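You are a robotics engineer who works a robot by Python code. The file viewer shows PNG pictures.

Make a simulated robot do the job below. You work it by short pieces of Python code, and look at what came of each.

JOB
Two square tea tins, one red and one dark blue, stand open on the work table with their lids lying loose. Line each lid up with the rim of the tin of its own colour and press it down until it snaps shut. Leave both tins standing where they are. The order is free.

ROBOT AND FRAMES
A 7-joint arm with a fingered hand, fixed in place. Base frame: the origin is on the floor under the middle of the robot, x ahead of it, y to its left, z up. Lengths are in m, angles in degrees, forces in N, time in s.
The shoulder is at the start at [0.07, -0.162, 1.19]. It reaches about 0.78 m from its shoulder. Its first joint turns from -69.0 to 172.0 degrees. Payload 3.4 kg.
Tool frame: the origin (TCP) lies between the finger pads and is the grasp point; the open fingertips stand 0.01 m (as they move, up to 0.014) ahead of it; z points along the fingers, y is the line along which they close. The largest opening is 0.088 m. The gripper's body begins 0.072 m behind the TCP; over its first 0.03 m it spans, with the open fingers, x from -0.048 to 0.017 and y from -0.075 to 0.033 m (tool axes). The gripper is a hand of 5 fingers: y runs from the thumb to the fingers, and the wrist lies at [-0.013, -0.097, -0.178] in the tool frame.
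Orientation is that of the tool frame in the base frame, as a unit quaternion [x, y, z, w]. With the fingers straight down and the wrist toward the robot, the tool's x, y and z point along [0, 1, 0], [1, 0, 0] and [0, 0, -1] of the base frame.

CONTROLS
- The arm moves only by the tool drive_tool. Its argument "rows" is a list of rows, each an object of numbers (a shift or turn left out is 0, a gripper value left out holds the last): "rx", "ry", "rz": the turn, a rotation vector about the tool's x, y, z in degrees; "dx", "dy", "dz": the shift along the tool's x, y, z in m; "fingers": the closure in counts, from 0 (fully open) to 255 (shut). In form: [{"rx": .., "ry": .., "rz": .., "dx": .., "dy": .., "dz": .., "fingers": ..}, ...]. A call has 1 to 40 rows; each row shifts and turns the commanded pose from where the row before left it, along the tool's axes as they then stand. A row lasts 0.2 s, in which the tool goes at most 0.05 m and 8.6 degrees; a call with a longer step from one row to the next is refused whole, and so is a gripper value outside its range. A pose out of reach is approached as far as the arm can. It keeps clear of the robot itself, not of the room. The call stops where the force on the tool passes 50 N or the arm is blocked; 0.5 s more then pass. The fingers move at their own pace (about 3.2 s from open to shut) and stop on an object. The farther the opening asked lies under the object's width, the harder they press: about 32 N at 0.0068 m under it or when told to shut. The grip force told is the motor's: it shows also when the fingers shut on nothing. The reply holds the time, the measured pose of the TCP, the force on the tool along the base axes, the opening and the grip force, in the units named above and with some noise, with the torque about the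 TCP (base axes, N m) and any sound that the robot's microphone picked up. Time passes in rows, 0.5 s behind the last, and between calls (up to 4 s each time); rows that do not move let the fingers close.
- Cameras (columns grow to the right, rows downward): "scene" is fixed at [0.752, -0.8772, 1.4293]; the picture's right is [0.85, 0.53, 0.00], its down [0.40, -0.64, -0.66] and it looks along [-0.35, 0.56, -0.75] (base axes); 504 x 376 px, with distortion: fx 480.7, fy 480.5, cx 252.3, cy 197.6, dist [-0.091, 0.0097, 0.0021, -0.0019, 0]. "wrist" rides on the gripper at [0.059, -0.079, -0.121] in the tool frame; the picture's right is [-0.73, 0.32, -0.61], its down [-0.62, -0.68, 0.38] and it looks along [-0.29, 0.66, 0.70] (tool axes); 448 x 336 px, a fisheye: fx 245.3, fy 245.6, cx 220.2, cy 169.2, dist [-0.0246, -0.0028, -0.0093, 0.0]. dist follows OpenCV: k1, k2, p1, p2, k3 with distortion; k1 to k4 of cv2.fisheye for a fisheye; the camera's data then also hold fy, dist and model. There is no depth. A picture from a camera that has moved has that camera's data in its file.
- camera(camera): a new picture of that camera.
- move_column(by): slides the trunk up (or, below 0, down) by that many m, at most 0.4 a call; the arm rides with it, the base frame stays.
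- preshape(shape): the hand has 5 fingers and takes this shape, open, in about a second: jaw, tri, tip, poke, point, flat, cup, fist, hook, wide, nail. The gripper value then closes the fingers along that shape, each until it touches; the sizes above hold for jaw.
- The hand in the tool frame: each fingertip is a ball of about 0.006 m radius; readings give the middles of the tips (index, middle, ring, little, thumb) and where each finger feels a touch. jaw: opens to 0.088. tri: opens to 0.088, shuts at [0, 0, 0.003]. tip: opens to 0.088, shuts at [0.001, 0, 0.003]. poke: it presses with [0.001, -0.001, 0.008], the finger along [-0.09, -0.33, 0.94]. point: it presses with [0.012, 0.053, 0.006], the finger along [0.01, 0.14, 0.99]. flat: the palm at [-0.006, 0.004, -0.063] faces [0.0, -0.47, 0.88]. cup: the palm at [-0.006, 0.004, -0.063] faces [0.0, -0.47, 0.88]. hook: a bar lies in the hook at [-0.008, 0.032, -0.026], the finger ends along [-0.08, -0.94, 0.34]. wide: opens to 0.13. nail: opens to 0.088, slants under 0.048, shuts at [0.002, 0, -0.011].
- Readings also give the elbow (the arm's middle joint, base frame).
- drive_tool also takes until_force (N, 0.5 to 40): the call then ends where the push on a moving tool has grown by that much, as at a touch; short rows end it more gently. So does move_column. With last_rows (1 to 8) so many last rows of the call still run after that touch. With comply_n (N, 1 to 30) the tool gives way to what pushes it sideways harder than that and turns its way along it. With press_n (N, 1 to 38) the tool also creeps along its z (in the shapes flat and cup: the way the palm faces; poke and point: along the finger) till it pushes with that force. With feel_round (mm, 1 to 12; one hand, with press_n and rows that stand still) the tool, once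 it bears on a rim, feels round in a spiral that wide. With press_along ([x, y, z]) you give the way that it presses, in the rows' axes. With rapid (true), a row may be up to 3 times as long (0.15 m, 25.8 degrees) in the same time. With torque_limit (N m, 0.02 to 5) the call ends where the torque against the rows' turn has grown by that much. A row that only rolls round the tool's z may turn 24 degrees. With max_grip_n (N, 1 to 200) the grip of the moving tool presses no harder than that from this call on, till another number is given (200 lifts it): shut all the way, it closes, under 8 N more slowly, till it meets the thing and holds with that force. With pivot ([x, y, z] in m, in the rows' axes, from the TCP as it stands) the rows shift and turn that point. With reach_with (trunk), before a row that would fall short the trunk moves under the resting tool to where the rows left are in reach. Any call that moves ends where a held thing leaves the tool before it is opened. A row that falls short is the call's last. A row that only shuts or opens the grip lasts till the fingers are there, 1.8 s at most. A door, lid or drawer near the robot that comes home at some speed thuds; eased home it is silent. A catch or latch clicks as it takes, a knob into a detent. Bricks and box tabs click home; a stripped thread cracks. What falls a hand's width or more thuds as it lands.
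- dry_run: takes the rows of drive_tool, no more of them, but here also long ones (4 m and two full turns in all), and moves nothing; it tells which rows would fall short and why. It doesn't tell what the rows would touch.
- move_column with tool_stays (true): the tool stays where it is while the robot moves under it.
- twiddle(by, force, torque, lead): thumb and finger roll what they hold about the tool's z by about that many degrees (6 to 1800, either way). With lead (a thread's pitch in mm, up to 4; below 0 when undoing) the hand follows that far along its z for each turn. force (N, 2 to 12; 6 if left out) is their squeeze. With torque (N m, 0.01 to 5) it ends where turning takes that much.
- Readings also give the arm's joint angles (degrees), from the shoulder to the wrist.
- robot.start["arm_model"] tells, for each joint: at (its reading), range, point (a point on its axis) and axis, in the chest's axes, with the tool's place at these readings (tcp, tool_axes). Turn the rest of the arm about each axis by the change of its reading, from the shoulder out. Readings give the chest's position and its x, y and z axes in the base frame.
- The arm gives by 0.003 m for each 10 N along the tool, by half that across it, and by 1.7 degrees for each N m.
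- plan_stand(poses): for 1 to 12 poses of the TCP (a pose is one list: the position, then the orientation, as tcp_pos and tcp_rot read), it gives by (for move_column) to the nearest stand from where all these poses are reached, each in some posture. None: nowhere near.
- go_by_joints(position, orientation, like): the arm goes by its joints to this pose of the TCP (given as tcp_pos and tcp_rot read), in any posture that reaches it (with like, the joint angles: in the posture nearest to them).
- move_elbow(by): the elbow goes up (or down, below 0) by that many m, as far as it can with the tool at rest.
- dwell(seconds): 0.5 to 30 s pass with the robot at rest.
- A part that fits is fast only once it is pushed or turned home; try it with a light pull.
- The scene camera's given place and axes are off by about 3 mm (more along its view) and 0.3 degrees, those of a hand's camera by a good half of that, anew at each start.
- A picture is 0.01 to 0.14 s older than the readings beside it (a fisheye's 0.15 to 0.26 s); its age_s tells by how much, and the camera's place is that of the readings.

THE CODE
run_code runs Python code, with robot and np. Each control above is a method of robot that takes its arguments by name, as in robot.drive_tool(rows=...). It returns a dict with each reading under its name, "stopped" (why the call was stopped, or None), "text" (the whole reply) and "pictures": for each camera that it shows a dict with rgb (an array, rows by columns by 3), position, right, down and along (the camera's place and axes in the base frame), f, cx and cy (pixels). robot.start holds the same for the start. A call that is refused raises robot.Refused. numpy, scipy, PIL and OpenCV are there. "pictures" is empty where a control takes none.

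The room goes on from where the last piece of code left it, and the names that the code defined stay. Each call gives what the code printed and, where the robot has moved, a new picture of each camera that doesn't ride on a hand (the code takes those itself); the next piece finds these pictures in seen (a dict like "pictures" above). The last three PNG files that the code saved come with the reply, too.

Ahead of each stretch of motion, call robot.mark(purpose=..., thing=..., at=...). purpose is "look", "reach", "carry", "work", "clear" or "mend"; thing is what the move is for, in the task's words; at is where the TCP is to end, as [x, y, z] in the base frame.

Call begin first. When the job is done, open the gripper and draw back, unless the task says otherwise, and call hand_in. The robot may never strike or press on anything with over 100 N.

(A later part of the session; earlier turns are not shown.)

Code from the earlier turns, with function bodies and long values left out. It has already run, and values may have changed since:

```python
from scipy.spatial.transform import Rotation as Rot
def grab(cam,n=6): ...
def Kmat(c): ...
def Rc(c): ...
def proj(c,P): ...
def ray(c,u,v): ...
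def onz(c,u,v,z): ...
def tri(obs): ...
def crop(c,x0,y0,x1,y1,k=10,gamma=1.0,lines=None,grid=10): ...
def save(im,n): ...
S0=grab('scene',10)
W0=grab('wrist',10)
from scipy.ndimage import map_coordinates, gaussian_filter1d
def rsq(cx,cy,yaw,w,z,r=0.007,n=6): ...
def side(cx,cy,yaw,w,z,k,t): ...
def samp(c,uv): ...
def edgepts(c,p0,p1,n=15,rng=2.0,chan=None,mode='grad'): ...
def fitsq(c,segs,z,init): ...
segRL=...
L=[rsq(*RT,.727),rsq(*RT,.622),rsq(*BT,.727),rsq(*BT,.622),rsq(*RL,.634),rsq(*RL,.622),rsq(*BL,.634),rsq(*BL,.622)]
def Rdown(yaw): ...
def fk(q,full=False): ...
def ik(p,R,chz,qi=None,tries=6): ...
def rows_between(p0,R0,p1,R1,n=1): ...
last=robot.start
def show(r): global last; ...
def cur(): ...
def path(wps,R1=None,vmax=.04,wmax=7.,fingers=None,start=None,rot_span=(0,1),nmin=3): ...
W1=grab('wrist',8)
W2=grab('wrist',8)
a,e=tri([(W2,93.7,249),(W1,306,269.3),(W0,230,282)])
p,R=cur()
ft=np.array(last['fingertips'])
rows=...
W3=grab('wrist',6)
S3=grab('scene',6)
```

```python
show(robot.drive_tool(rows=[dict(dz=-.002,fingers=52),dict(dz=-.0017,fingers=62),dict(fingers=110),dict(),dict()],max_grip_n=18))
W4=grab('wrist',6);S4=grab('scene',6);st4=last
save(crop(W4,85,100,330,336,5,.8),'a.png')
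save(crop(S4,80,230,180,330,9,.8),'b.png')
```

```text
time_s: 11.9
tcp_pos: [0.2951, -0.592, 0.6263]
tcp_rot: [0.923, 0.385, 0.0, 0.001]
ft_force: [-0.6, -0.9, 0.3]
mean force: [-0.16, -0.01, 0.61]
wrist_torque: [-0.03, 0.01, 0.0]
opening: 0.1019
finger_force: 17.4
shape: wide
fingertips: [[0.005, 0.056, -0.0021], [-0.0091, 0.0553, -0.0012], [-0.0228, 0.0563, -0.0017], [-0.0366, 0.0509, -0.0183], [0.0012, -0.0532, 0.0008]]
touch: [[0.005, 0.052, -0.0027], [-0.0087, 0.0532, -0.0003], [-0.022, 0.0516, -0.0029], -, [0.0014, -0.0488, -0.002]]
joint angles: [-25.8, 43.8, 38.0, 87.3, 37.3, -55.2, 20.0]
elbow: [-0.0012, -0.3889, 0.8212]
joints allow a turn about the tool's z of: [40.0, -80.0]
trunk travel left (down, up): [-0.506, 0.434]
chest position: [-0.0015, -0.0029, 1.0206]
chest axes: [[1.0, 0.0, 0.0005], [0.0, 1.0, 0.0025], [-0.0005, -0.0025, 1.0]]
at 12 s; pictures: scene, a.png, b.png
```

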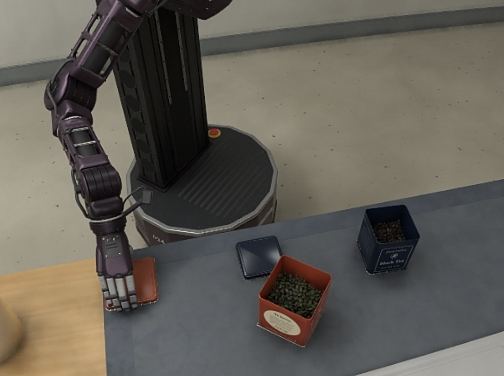

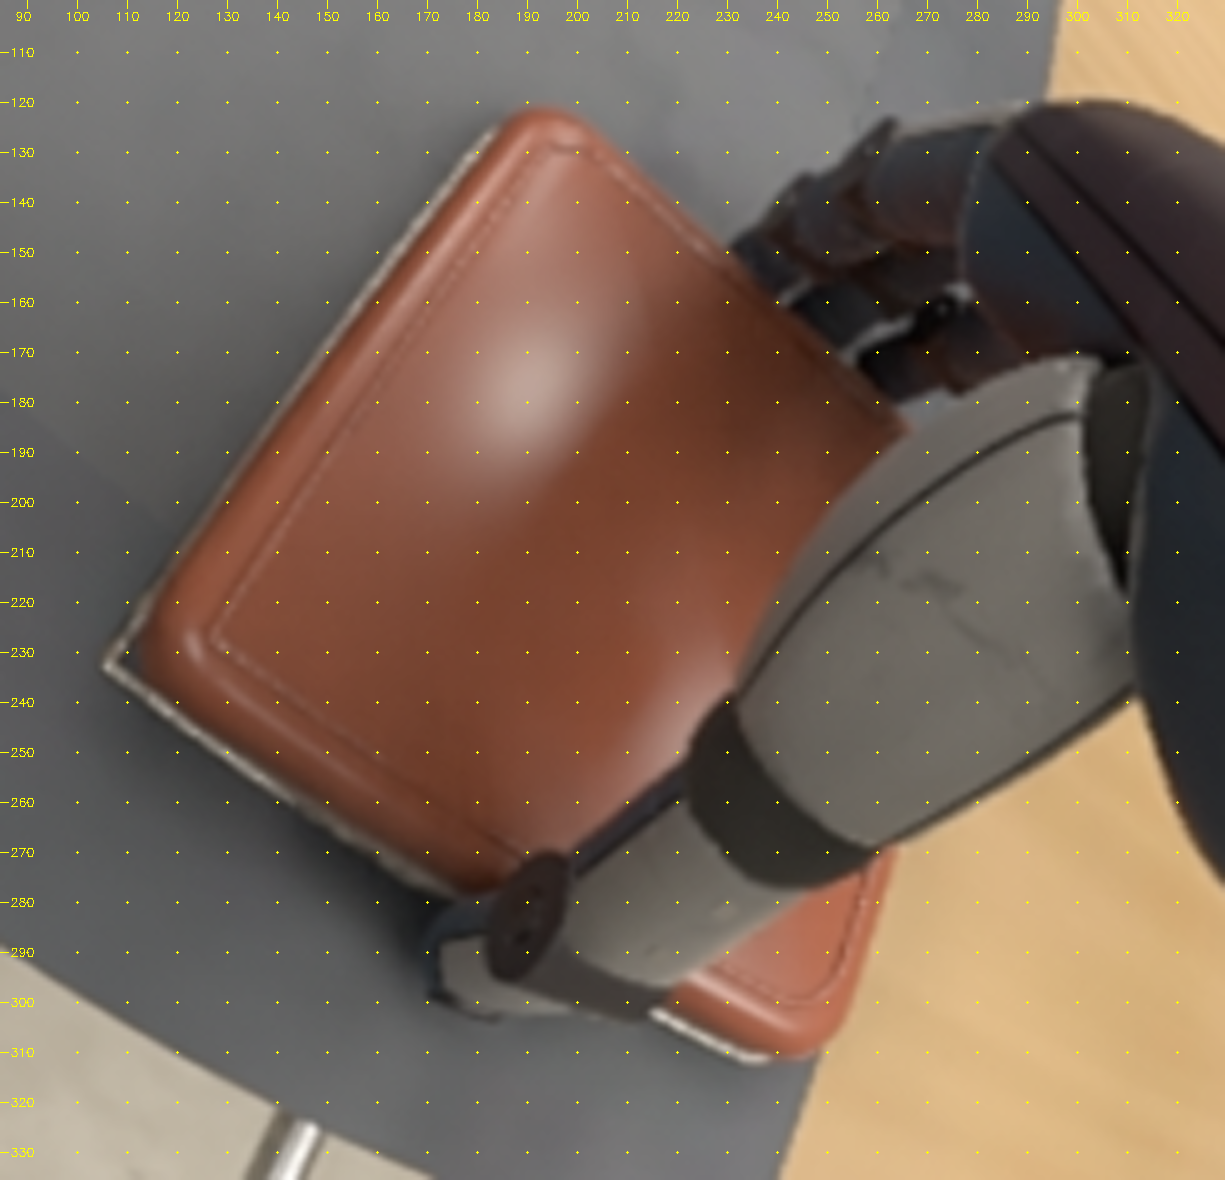

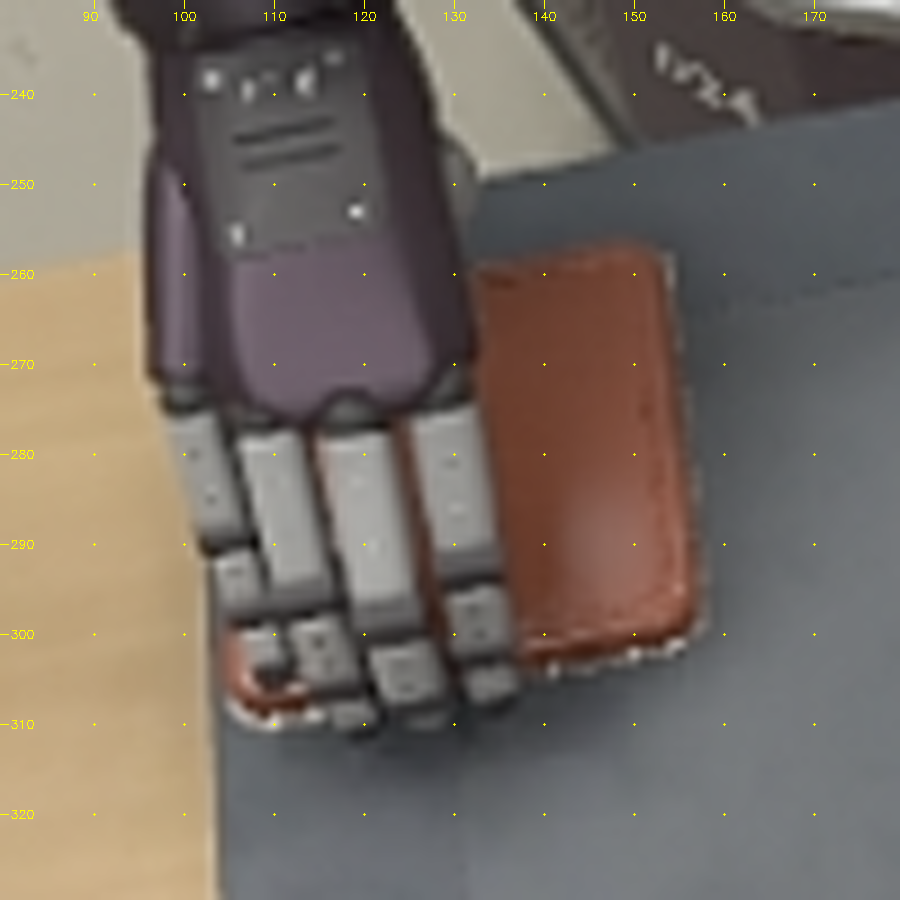

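```python
p,R=cur()
A=R.inv().apply(np.array([onz(W4,*uv,.620) for uv in [(106,232.8),(183,125.7),(174,279),(215,302.3),(235,311.3)]])-p);print(A)
print('lid yaw in tool',np.degrees(np.arctan2(-(A[1]-A[0])[0],(A[1]-A[0])[1])),np.degrees(np.arctan2((A[0]-A[4])[1],(A[0]-A[4])[0])))
rows=path([[.297,-.592,.66],[.35,-.574,.74],[.46,-.538,.775],[.589,-.497,.765]],Rdown(4.6),rot_span=(.08,.95),vmax=.035)
d=robot.dry_run(rows=rows)['text'];print(len(rows),d)
if d.startswith('every'):
    robot.mark(purpose='carry',thing='red lid',at=[.5895,-.4855,.735])
    show(robot.drive_tool(rows=rows))
    W5=grab('wrist',10);S5=grab('scene',10);st5=last
    save(crop(W5,30,80,330,336,4,.8),'a.png')
    save(crop(S5,235,215,355,355,8,.8),'b.png')
```

```text
[[ 0.0482 -0.0456  0.0062]
 [ 0.0473  0.0499  0.0064]
 [ 0.0026 -0.0463  0.0062]
 [-0.0292 -0.0469  0.0062]
 [-0.0468 -0.0466  0.0063]]
lid yaw in tool 0.5368398821049518 0.5848666961080783
16 every row is in reach
fingertips at the last pose, as now bent (base frame): [[0.644, -0.489, 0.766], [0.645, -0.503, 0.765], [0.646, -0.517, 0.766], [0.643, -0.53, 0.782], [0.536, -0.502, 0.764]]
time_s: 13.8
tcp_pos: [0.3825, -0.5662, 0.7561]
tcp_rot: [0.841, 0.541, -0.003, 0.002]
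ft_force: [0.3, -0.1, -0.2]
wrist_torque: [-0.02, -0.01, 0.01]
opening: 0.0729
finger_force: 0.0
shape: wide
fingertips: [[0.0055, 0.0418, 0.0026], [-0.0095, 0.0435, 0.0031], [-0.023, 0.0427, 0.0004], [-0.036, 0.0437, -0.0147], [-0.0001, -0.0405, 0.0034]]
joint angles: [-20.5, 62.7, 35.6, 91.4, 57.3, -65.8, 10.5]
elbow: [0.0486, -0.4454, 0.8914]
joints allow a turn about the tool's z of: [50.0, -60.0]
trunk travel left (down, up): [-0.506, 0.434]
chest position: [-0.0007, -0.0035, 1.0188]
chest axes: [[1.0, -0.0001, -0.0001], [0.0001, 1.0, 0.0026], [0.0001, -0.0026, 1.0]]
stopped in row 8: the held thing left the tool; the commanded pose is now the measured one
at 14 s; pictures: scene, a.png, b.png
```

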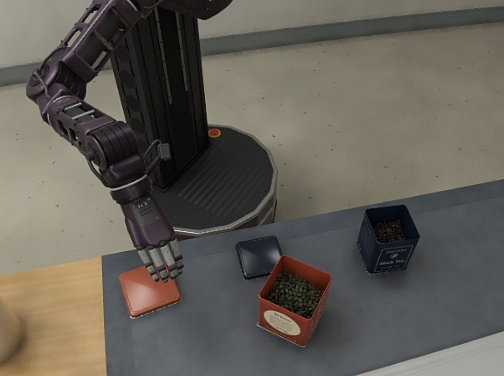

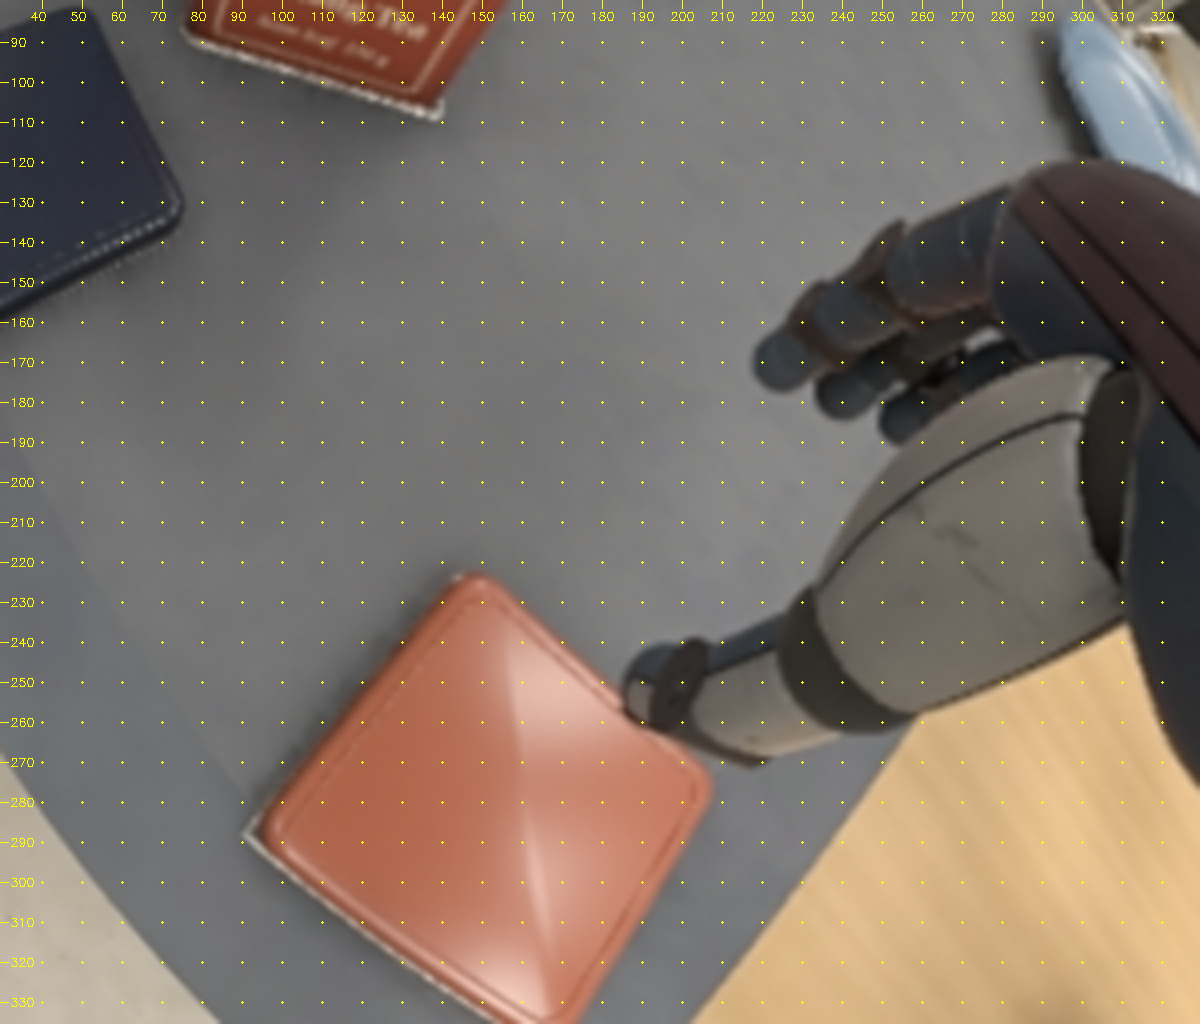

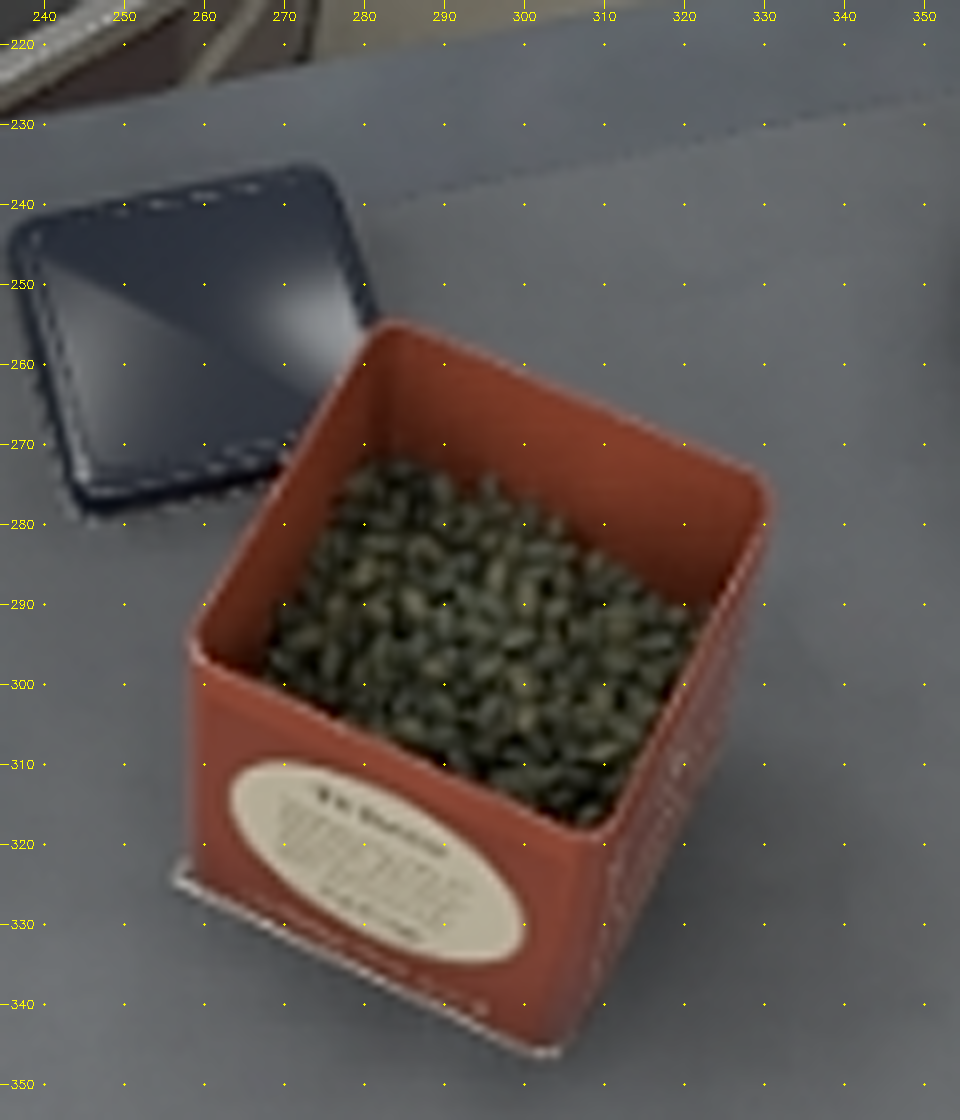

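```python
def toolcam(c,st):
    p=np.array(st['tcp_pos']);R=Rot.from_quat(st['tcp_rot']);d=dict(c)
    d['position']=R.inv().apply(c['position']-p)
    for k in ['right','down','along']: d[k]=R.inv().apply(c[k])
    return d
T4=toolcam(W4,st4);print(T4['position'])
def onx(c,u,v,x):
    d=ray(c,u,v); return c['position']+d*(x-c['position'][0])/d[0]
for n,uv,x in [('thumb IP cap',(190,283),.009),('thumb IP cap',(190,283),.012),('thumb MP',(243,259),.0),('nail',(174,299),0.003),('PIP',(259,133),.012),('DIP',(243,140),.011)]: print(n,onx(T4,*uv,x))
save(crop(W4,215,110,305,195,12,.5),'a.png')
save(crop(W4,155,225,275,320,9,.5),'b.png')
save(crop(S5,105,225,205,330,10,.8),'c.png')
```

```text
[ 0.0588 -0.0784 -0.1208]
thumb IP cap [ 0.009  -0.0523 -0.0257]
thumb IP cap [ 0.012  -0.0538 -0.0315]
thumb MP [ 0.     -0.0369 -0.0442]
nail [ 0.003  -0.0588 -0.0053]
PIP [ 0.012   0.0426 -0.0398]
DIP [ 0.011   0.0511 -0.0206]
at 14 s; pictures: a.png, b.png, c.png
```

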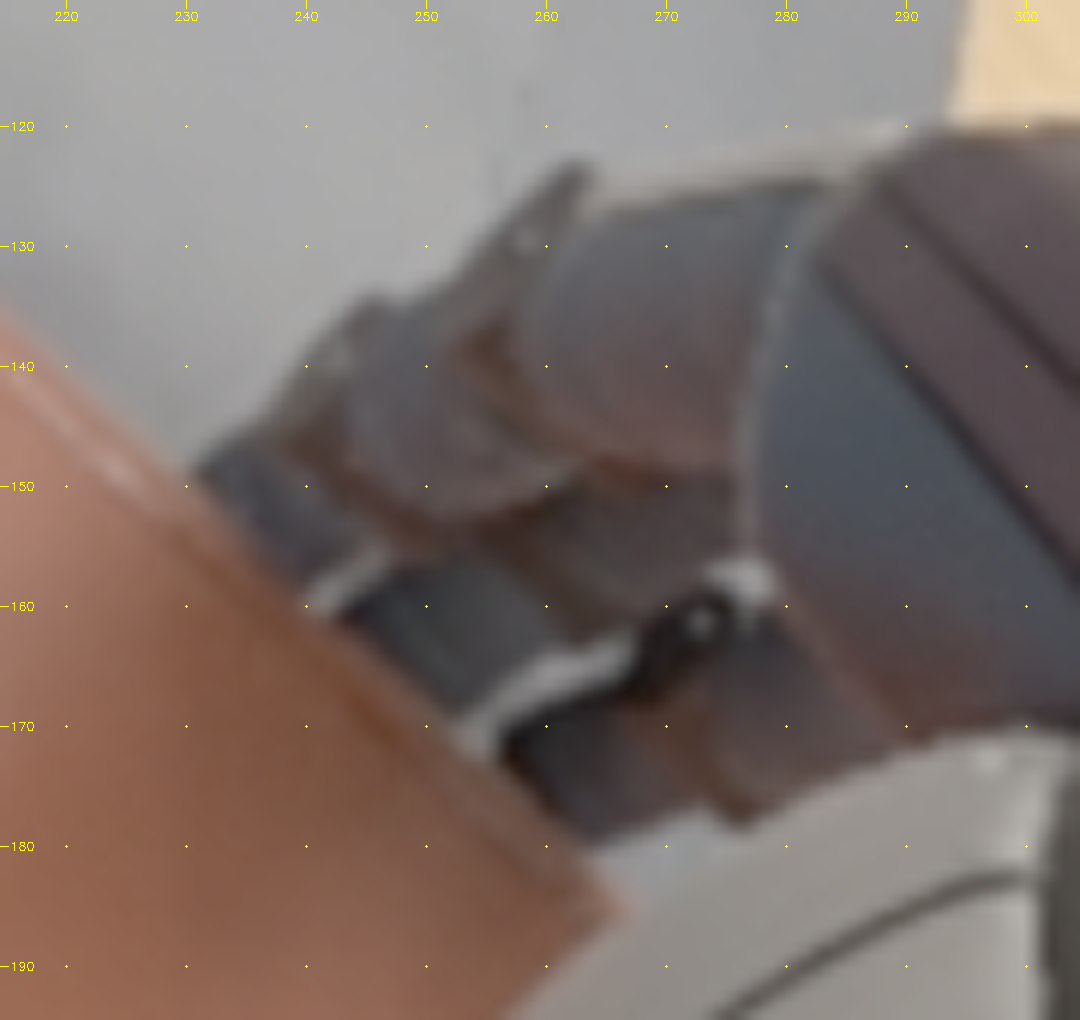

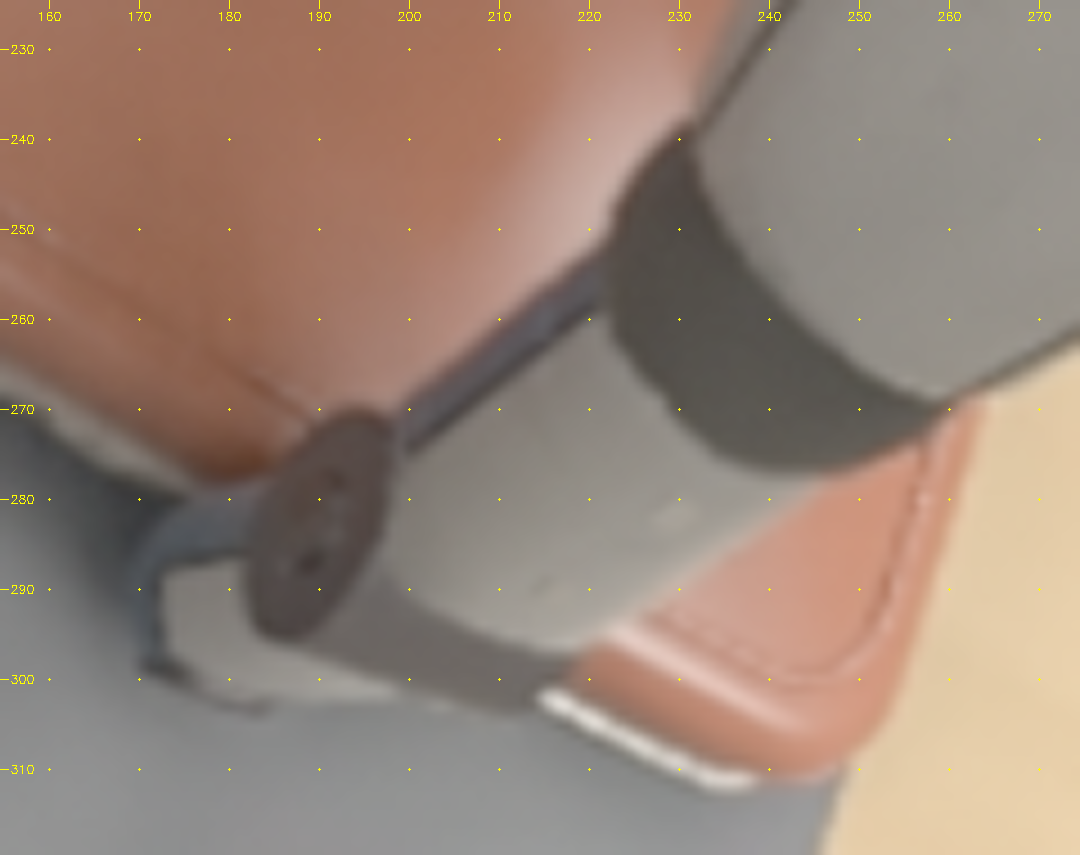

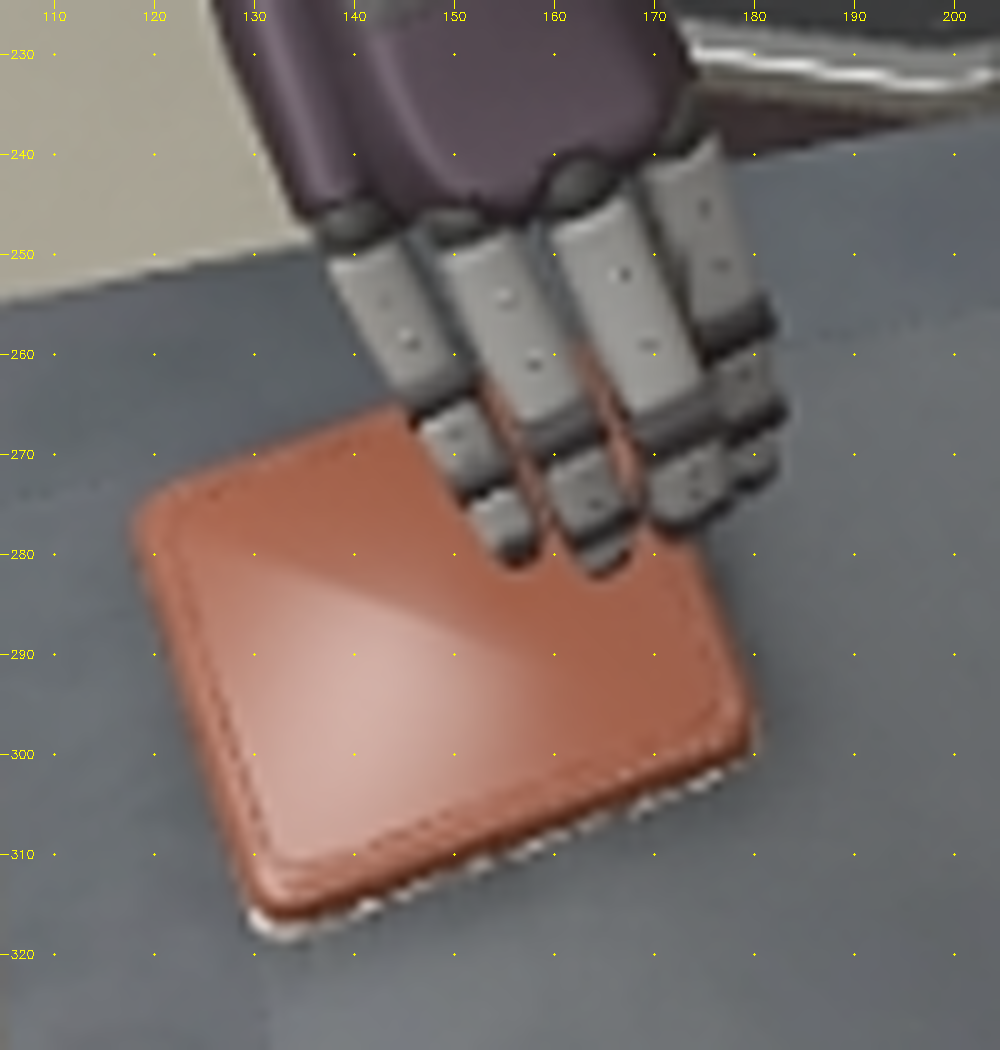

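```python
def snap(c,pts,rng=1.5,chan=[1,1,1],mode='ridge',half=3):
    # pts: polyline sample points; refine each across the local direction
    pts=np.array(pts,float);out=[]
    for i,p in enumerate(pts):
        d=pts[min(i+1,len(pts)-1)]-pts[max(i-1,0)];d/=np.linalg.norm(d);nn=np.array([-d[1],d[0]])
        ss=np.arange(-rng-1.5,rng+1.51,.1);tt=np.linspace(-half,half,2*half+1)
        v=samp(c,p+tt[:,None,None]*d+ss[None,:,None]*nn).mean(0)
        if chan is not None: v=(v@np.array(chan,float))[:,None]
        if mode=='grad': g=np.linalg.norm(gaussian_filter1d(v,4,axis=0,order=1),axis=1)
        elif mode=='ridge': g=-gaussian_filter1d(v[:,0],5,order=2,truncate=6)
        else: g=gaussian_filter1d(v[:,0],5,order=2,truncate=6)
        g[:15]=-1e9;g[-15:]=-1e9;out.append(p+ss[g.argmax()]*nn)
    return np.array(out)
rec={'+x':[(134,215),(185,140)],'-y':[(140,238.5),(180,265)],'+y':[(210,136),(228,153)],'-x':[(258,276),(254.5,290)]}
for z in (-.001,-.003,-.005):
    o={k:np.mean([onz(T4,*uv,z) for uv in v],0) for k,v in rec.items()}
    print(z,'cx',(o['+x'][0]+o['-x'][0])/2,'cy',(o['+y'][1]+o['-y'][1])/2,'w',o['+x'][0]-o['-x'][0],o['+y'][1]-o['-y'][1])
seg=[edgepts(S5,(123,272.5),(142,266),chan=[1,-.5,-.5]),edgepts(S5,(119,282),(128.3,310),chan=[1,-.5,-.5],rng=1),edgepts(S5,(136,314.5),(175,300),chan=[1,1,1],rng=1),edgepts(S5,(174.5,281),(179.3,293),chan=[1,-.5,-.5],rng=1)]
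print('new',*fitsq(S5,seg,.629,[.33,-.58,53,.095]))
print('old',*fitsq(S0,segRL,.629,[.3,-.59,45,.095]))
p=np.array(st4['tcp_pos']);print('old true',p+Rot.from_quat(st4['tcp_rot']).apply([.001,.0017,0]))
A=np.array([onz(W5,*uv,.620) for uv in [(90.7,288),(143.5,223.8),(150,333.5)]]);print(A,np.degrees(np.arctan2(*(A[1]-A[0])[1::-1])),np.degrees(np.arctan2(*(A[0]-A[2])[1::-1])))
e1=(A[1]-A[0]);e2=(A[2]-A[0]);print(np.linalg.norm(e1),A[0]+.048*(e1/np.linalg.norm(e1)+e2/np.linalg.norm(e2)))
save(crop(W5,0,0,448,336,3,.8,L,grid=50),'a.png')
```

```text
-0.001 cx -0.004692155046734762 cy 0.006663669477545313 w 0.09195607725107191 0.0918007127241789
-0.003 cx -0.003631336945823606 cy 0.0052434696427299116 w 0.09042079239452103 0.09026802181043761
-0.005 cx -0.00257051884491245 cy 0.003823269807914517 w 0.08888550753797014 0.08873533089669633
new [ 0.3313 -0.5818 56.1038  0.0991] [-0.12 -0.09 -0.01  0.23 -0.15 -0.06  0.04  0.18]
old [ 0.2926 -0.5936 45.1993  0.0976] [ 0.32  0.93 -0.63 -0.61  0.39  0.86 -0.65 -0.6 ]
old true [ 0.297  -0.5925  0.6263]
[[ 0.3271 -0.5143  0.62  ]
 [ 0.4072 -0.5667  0.62  ]
 [ 0.2826 -0.5803  0.62  ]] -33.196522586566935 56.045809620165215
0.09572187400283692 [ 0.3404 -0.5804  0.62  ]
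at 14 s; pictures: a.png
```

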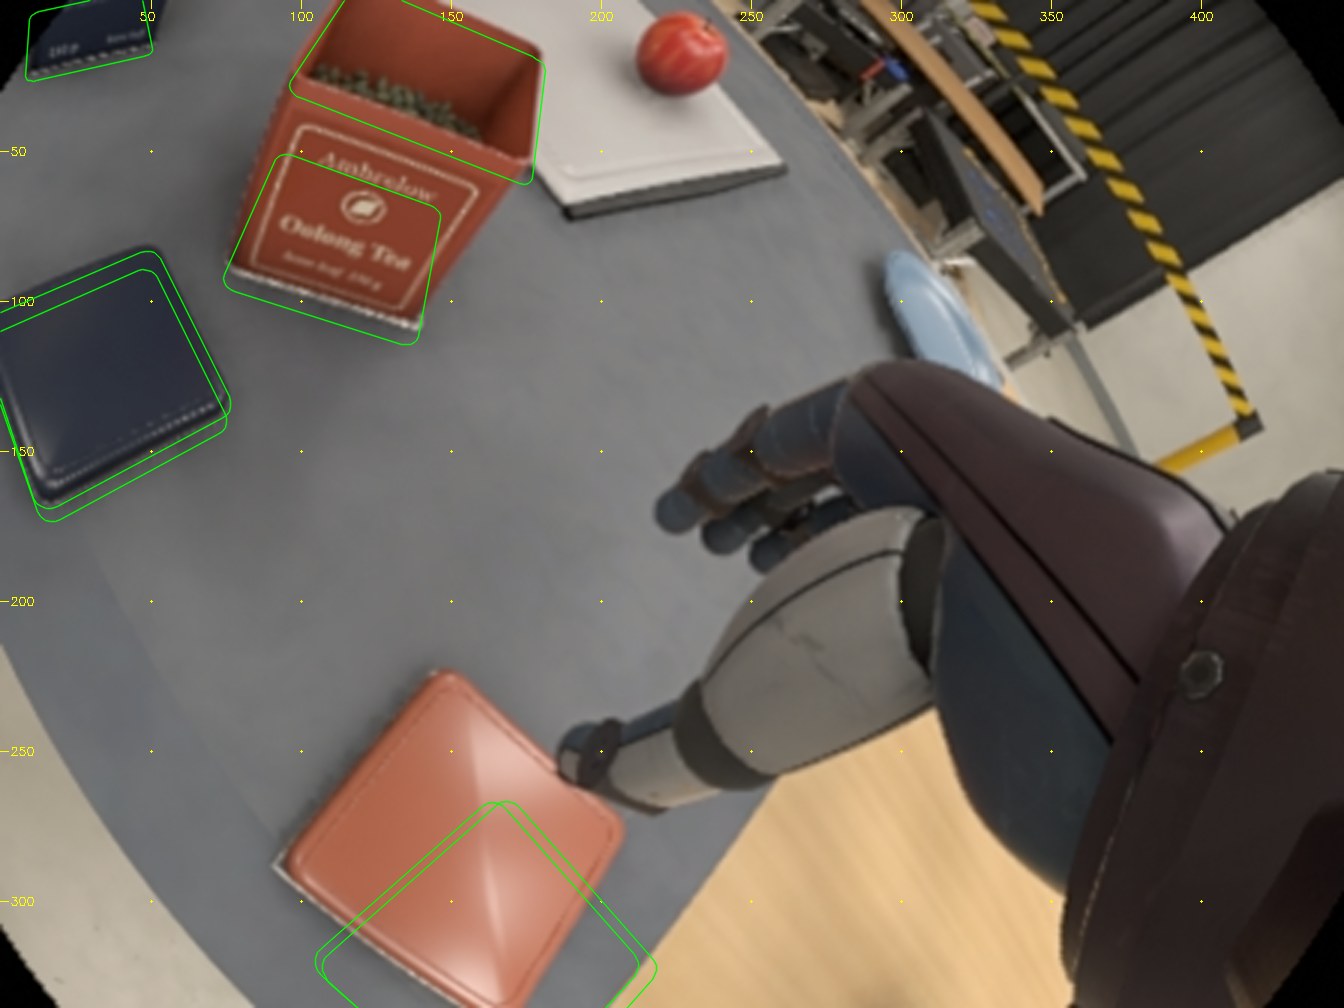

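```python
robot.mark(purpose='mend',thing='red lid',at=[.335,-.5815,.624])
TILT=Rot.from_euler('x',1.0,degrees=True)
Rg=Rdown(-33.9)*TILT
rows=path([[.345,-.578,.70],[.335,-.5815,.655],[.335,-.5815,.640]],Rg,fingers=36,vmax=.025,rot_span=(0,.8))
show(robot.drive_tool(rows=rows))
W6=grab('wrist',8);S6=grab('scene',6);st6=last
save(crop(W6,85,100,330,336,5,.8),'a.png')
```

```text
time_s: 15.8
tcp_pos: [0.3365, -0.5798, 0.6403]
tcp_rot: [0.883, 0.47, -0.004, -0.009]
ft_force: [-0.2, 0.1, -0.1]
wrist_torque: [0.0, -0.04, -0.01]
opening: 0.1106
finger_force: 0.0
shape: wide
fingertips: [[0.0051, 0.0613, -0.0048], [-0.0089, 0.0617, -0.0037], [-0.0227, 0.0624, -0.0066], [-0.0359, 0.0576, -0.0224], [-0.0007, -0.0616, -0.0048]]
joint angles: [-21.9, 50.0, 32.2, 84.6, 46.3, -55.0, 11.7]
elbow: [0.0215, -0.405, 0.8377]
joints allow a turn about the tool's z of: [50.0, -70.0]
trunk travel left (down, up): [-0.506, 0.434]
chest position: [-0.0011, -0.0034, 1.0188]
chest axes: [[1.0, 0.0, 0.0003], [0.0, 1.0, 0.0026], [-0.0003, -0.0026, 1.0]]
at 16 s; pictures: scene, a.png
```

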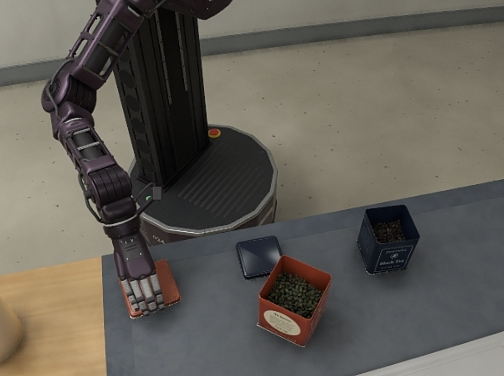

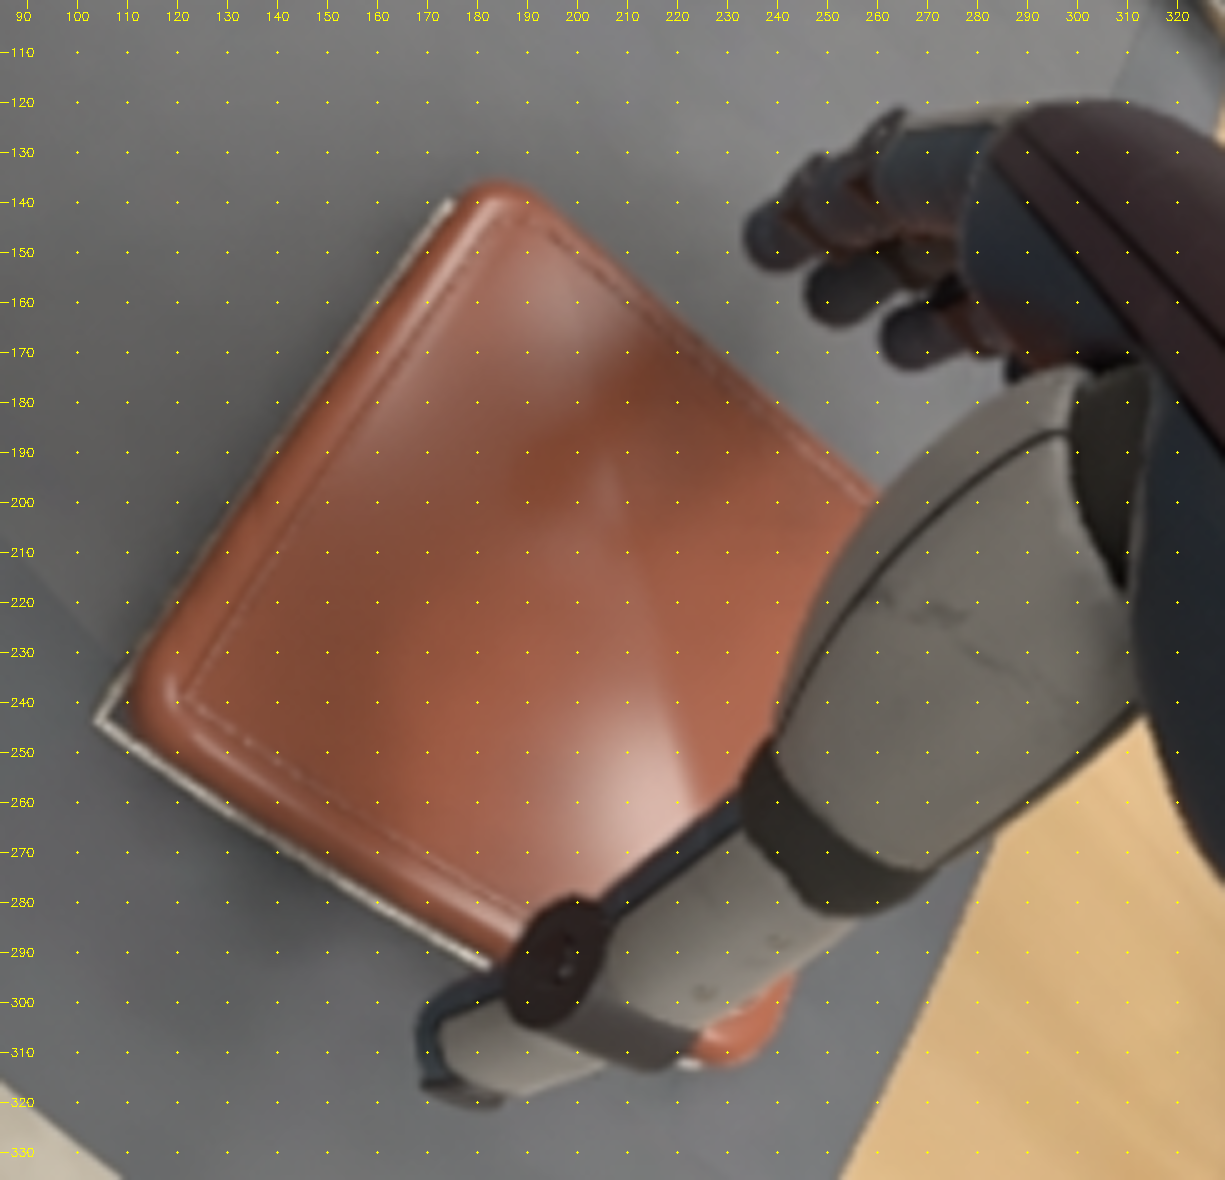

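```python
p,R=cur();Rl=Rdown(-33.9)
A=Rl.inv().apply(np.array([onz(W6,*uv,.620) for uv in [(104.3,243.7),(174,140.5),(182,292.5),(221,312.2)]])-p);print(A)
print((Rl.inv()*R).as_rotvec(degrees=True))
```

```text
[[ 0.0434 -0.0498  0.0203]
 [ 0.0435  0.0431  0.0203]
 [-0.0141 -0.0499  0.0203]
 [-0.0484 -0.0502  0.0203]]
[1.1254 0.0804 0.0494]
at 16 s; pictures: none, as the robot has not moved
```

```python
W6b=grab('wrist',8)
print(W6b['position'],W6['position'],np.abs(W6b['rgb']-W6['rgb']).mean())
print(robot.camera(camera='wrist')['text'])
save(crop(W6b,85,100,330,336,5,.8),'a.png')
```

```text
[ 0.3043 -0.4886  0.7629] [ 0.3043 -0.4886  0.7629] 0.6905647675736961
taken
at 16 s; pictures: a.png
```

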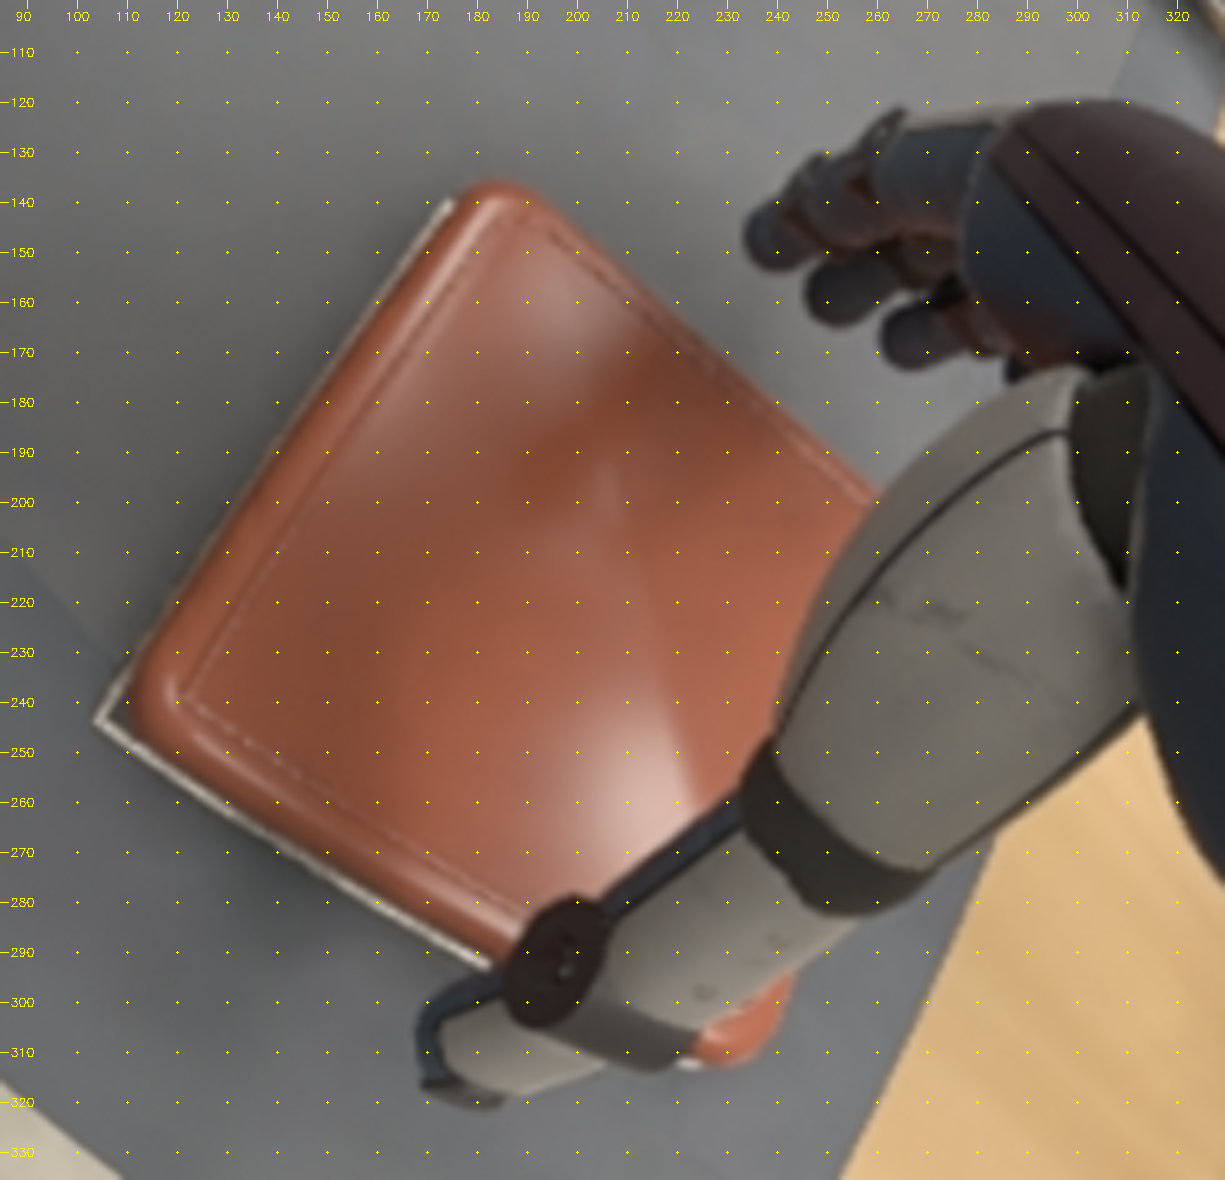

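```python
show(robot.dwell(seconds=.5))
W6b=grab('wrist',8);st6=last
print(W6b['position'],W6['position'],np.abs(W6b['rgb']-W6['rgb']).mean())
save(crop(W6b,85,100,330,336,5,.8),'a.png')
```

```text
time_s: 16.4
tcp_pos: [0.3365, -0.5798, 0.6404]
tcp_rot: [0.883, 0.47, -0.004, -0.009]
ft_force: [0.4, 0.1, -0.9]
mean force: [0.17, 0.1, 0.33]
wrist_torque: [0.0, 0.01, 0.01]
opening: 0.1106
finger_force: 0.1
shape: wide
fingertips: [[0.0051, 0.0613, -0.0048], [-0.0089, 0.0617, -0.0037], [-0.0227, 0.0624, -0.0066], [-0.0359, 0.0576, -0.0224], [-0.0007, -0.0616, -0.0048]]
joint angles: [-21.9, 50.0, 32.2, 84.6, 46.3, -55.0, 11.7]
elbow: [0.0215, -0.405, 0.8377]
trunk travel left (down, up): [-0.506, 0.434]
chest position: [-0.0011, -0.0034, 1.0188]
chest axes: [[1.0, 0.0, 0.0003], [0.0, 1.0, 0.0026], [-0.0003, -0.0026, 1.0]]
[ 0.3043 -0.4886  0.763 ] [ 0.3043 -0.4886  0.7629] 2.233164815405329
at 16 s; pictures: scene, a.png
```

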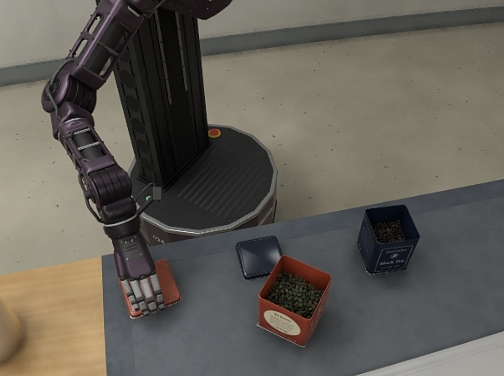

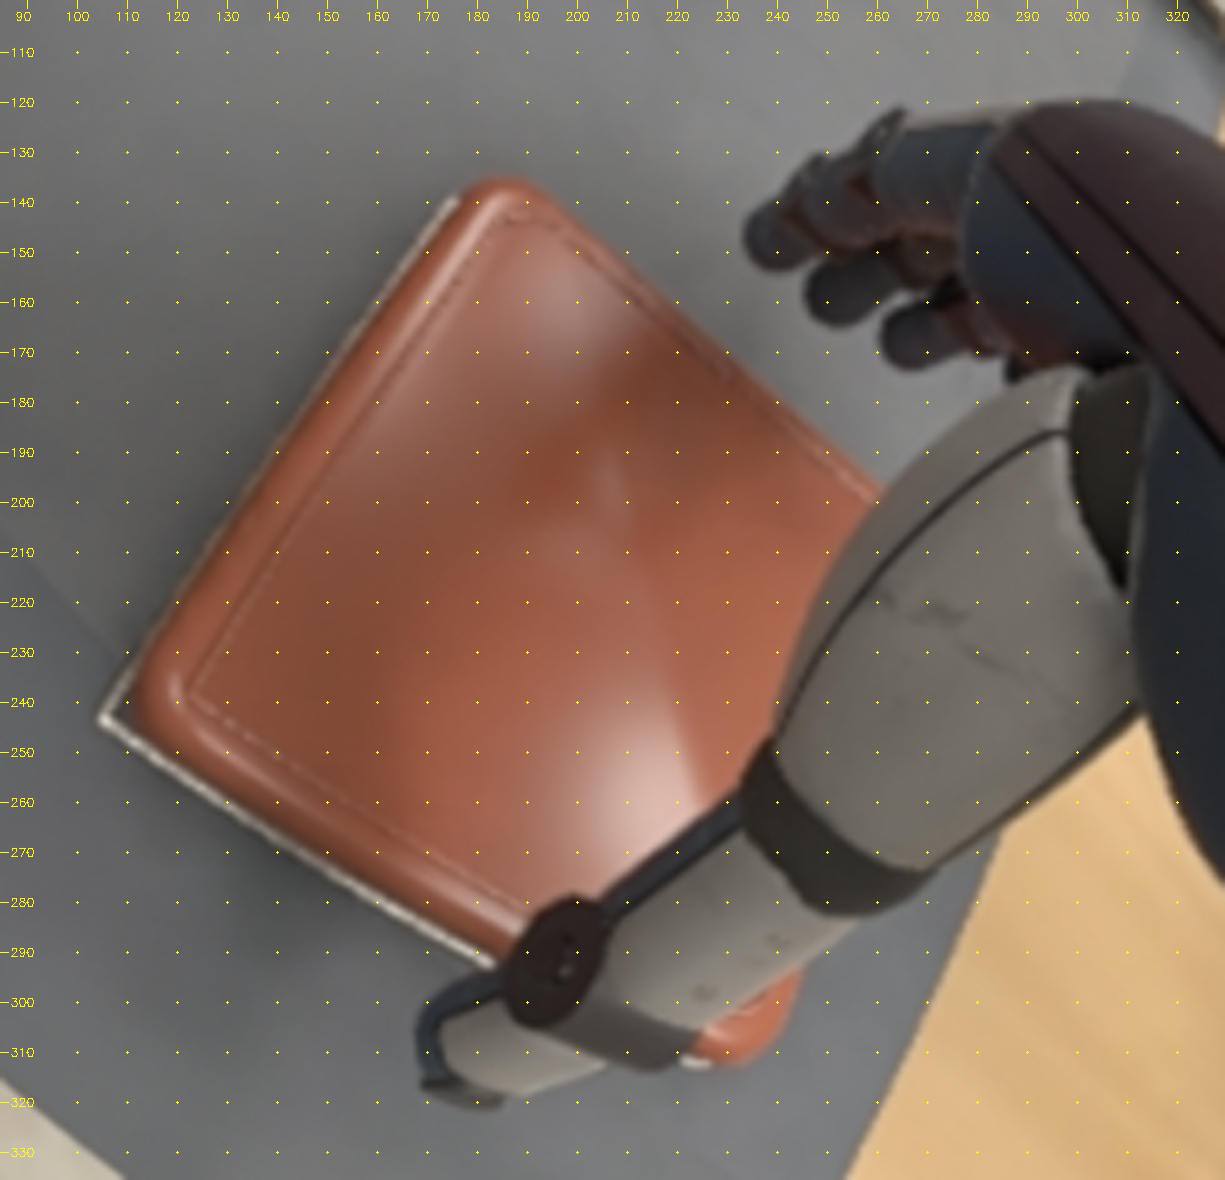

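```python
rows=[dict(dy=-.001,dz=.003,fingers=40),dict(dy=-.001,dz=.004),dict(dz=.004),dict(dz=.003)]+[dict(dz=.001)]*10
show(robot.drive_tool(rows=rows,until_force=2.5))
if last['stopped'] and last['tcp_pos'][2]<.626:
    show(robot.drive_tool(rows=[dict(fingers=120)]+[dict()]*4,max_grip_n=8,press_n=2.5))
W7=grab('wrist',8);S7=grab('scene',6);st7=last
save(crop(W7,85,100,330,336,5,.8),'a.png')
save(crop(S7,105,235,205,335,9,.8),'b.png')
```

```text
time_s: 19.1
tcp_pos: [0.3334, -0.5798, 0.6232]
tcp_rot: [0.883, 0.469, -0.002, -0.007]
ft_force: [0.4, 0.6, 1.9]
wrist_torque: [-0.11, -0.09, 0.06]
opening: 0.1111
finger_force: 0.1
shape: wide
fingertips: [[0.0045, 0.0599, -0.0049], [-0.0086, 0.0618, -0.0027], [-0.0229, 0.0609, -0.0057], [-0.0359, 0.0576, -0.0224], [0.0001, -0.0614, -0.0048]]
touch: [-, [-0.0084, 0.0644, 0.0033], -, -, -]
joint angles: [-21.0, 48.5, 30.6, 82.5, 45.4, -52.3, 10.6]
elbow: [0.0231, -0.4041, 0.8288]
joints allow a turn about the tool's z of: [50.0, -70.0]
trunk travel left (down, up): [-0.506, 0.434]
chest position: [-0.0001, -0.0023, 1.02]
chest axes: [[1.0, 0.0, 0.0006], [0.0, 1.0, 0.0021], [-0.0006, -0.0021, 1.0]]
stopped in row 11: the force on the tool changed by as much as was asked; the commanded pose now lies on the row's line, as far along as the tool got
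time_s: 21.1
tcp_pos: [0.3344, -0.5795, 0.6296]
tcp_rot: [0.883, 0.47, -0.003, -0.01]
ft_force: [-0.5, 1.2, 2.2]
mean force: [-1.1, 0.73, 3.95]
wrist_torque: [0.02, 0.1, 0.01]
opening: 0.0938
finger_force: 8.1
shape: wide
fingertips: [[0.0055, 0.0517, 0.0014], [-0.0086, 0.0528, 0.0014], [-0.0234, 0.0546, -0.0022], [-0.0364, 0.0442, -0.015], [0.0002, -0.0567, -0.0019]]
touch: [[0.0051, 0.0479, -0.0011], [-0.0092, 0.0497, 0.0031], -, -, [0.0002, -0.0517, -0.0009]]
joint angles: [-21.3, 49.1, 31.0, 83.1, 45.8, -53.4, 11.0]
elbow: [0.0224, -0.4042, 0.8298]
joints allow a turn about the tool's z of: [50.0, -70.0]
trunk travel left (down, up): [-0.506, 0.434]
chest position: [-0.0002, -0.0023, 1.02]
chest axes: [[1.0, 0.0, 0.0007], [0.0, 1.0, 0.0021], [-0.0007, -0.0021, 1.0]]
at 21 s; pictures: scene, a.png, b.png
```

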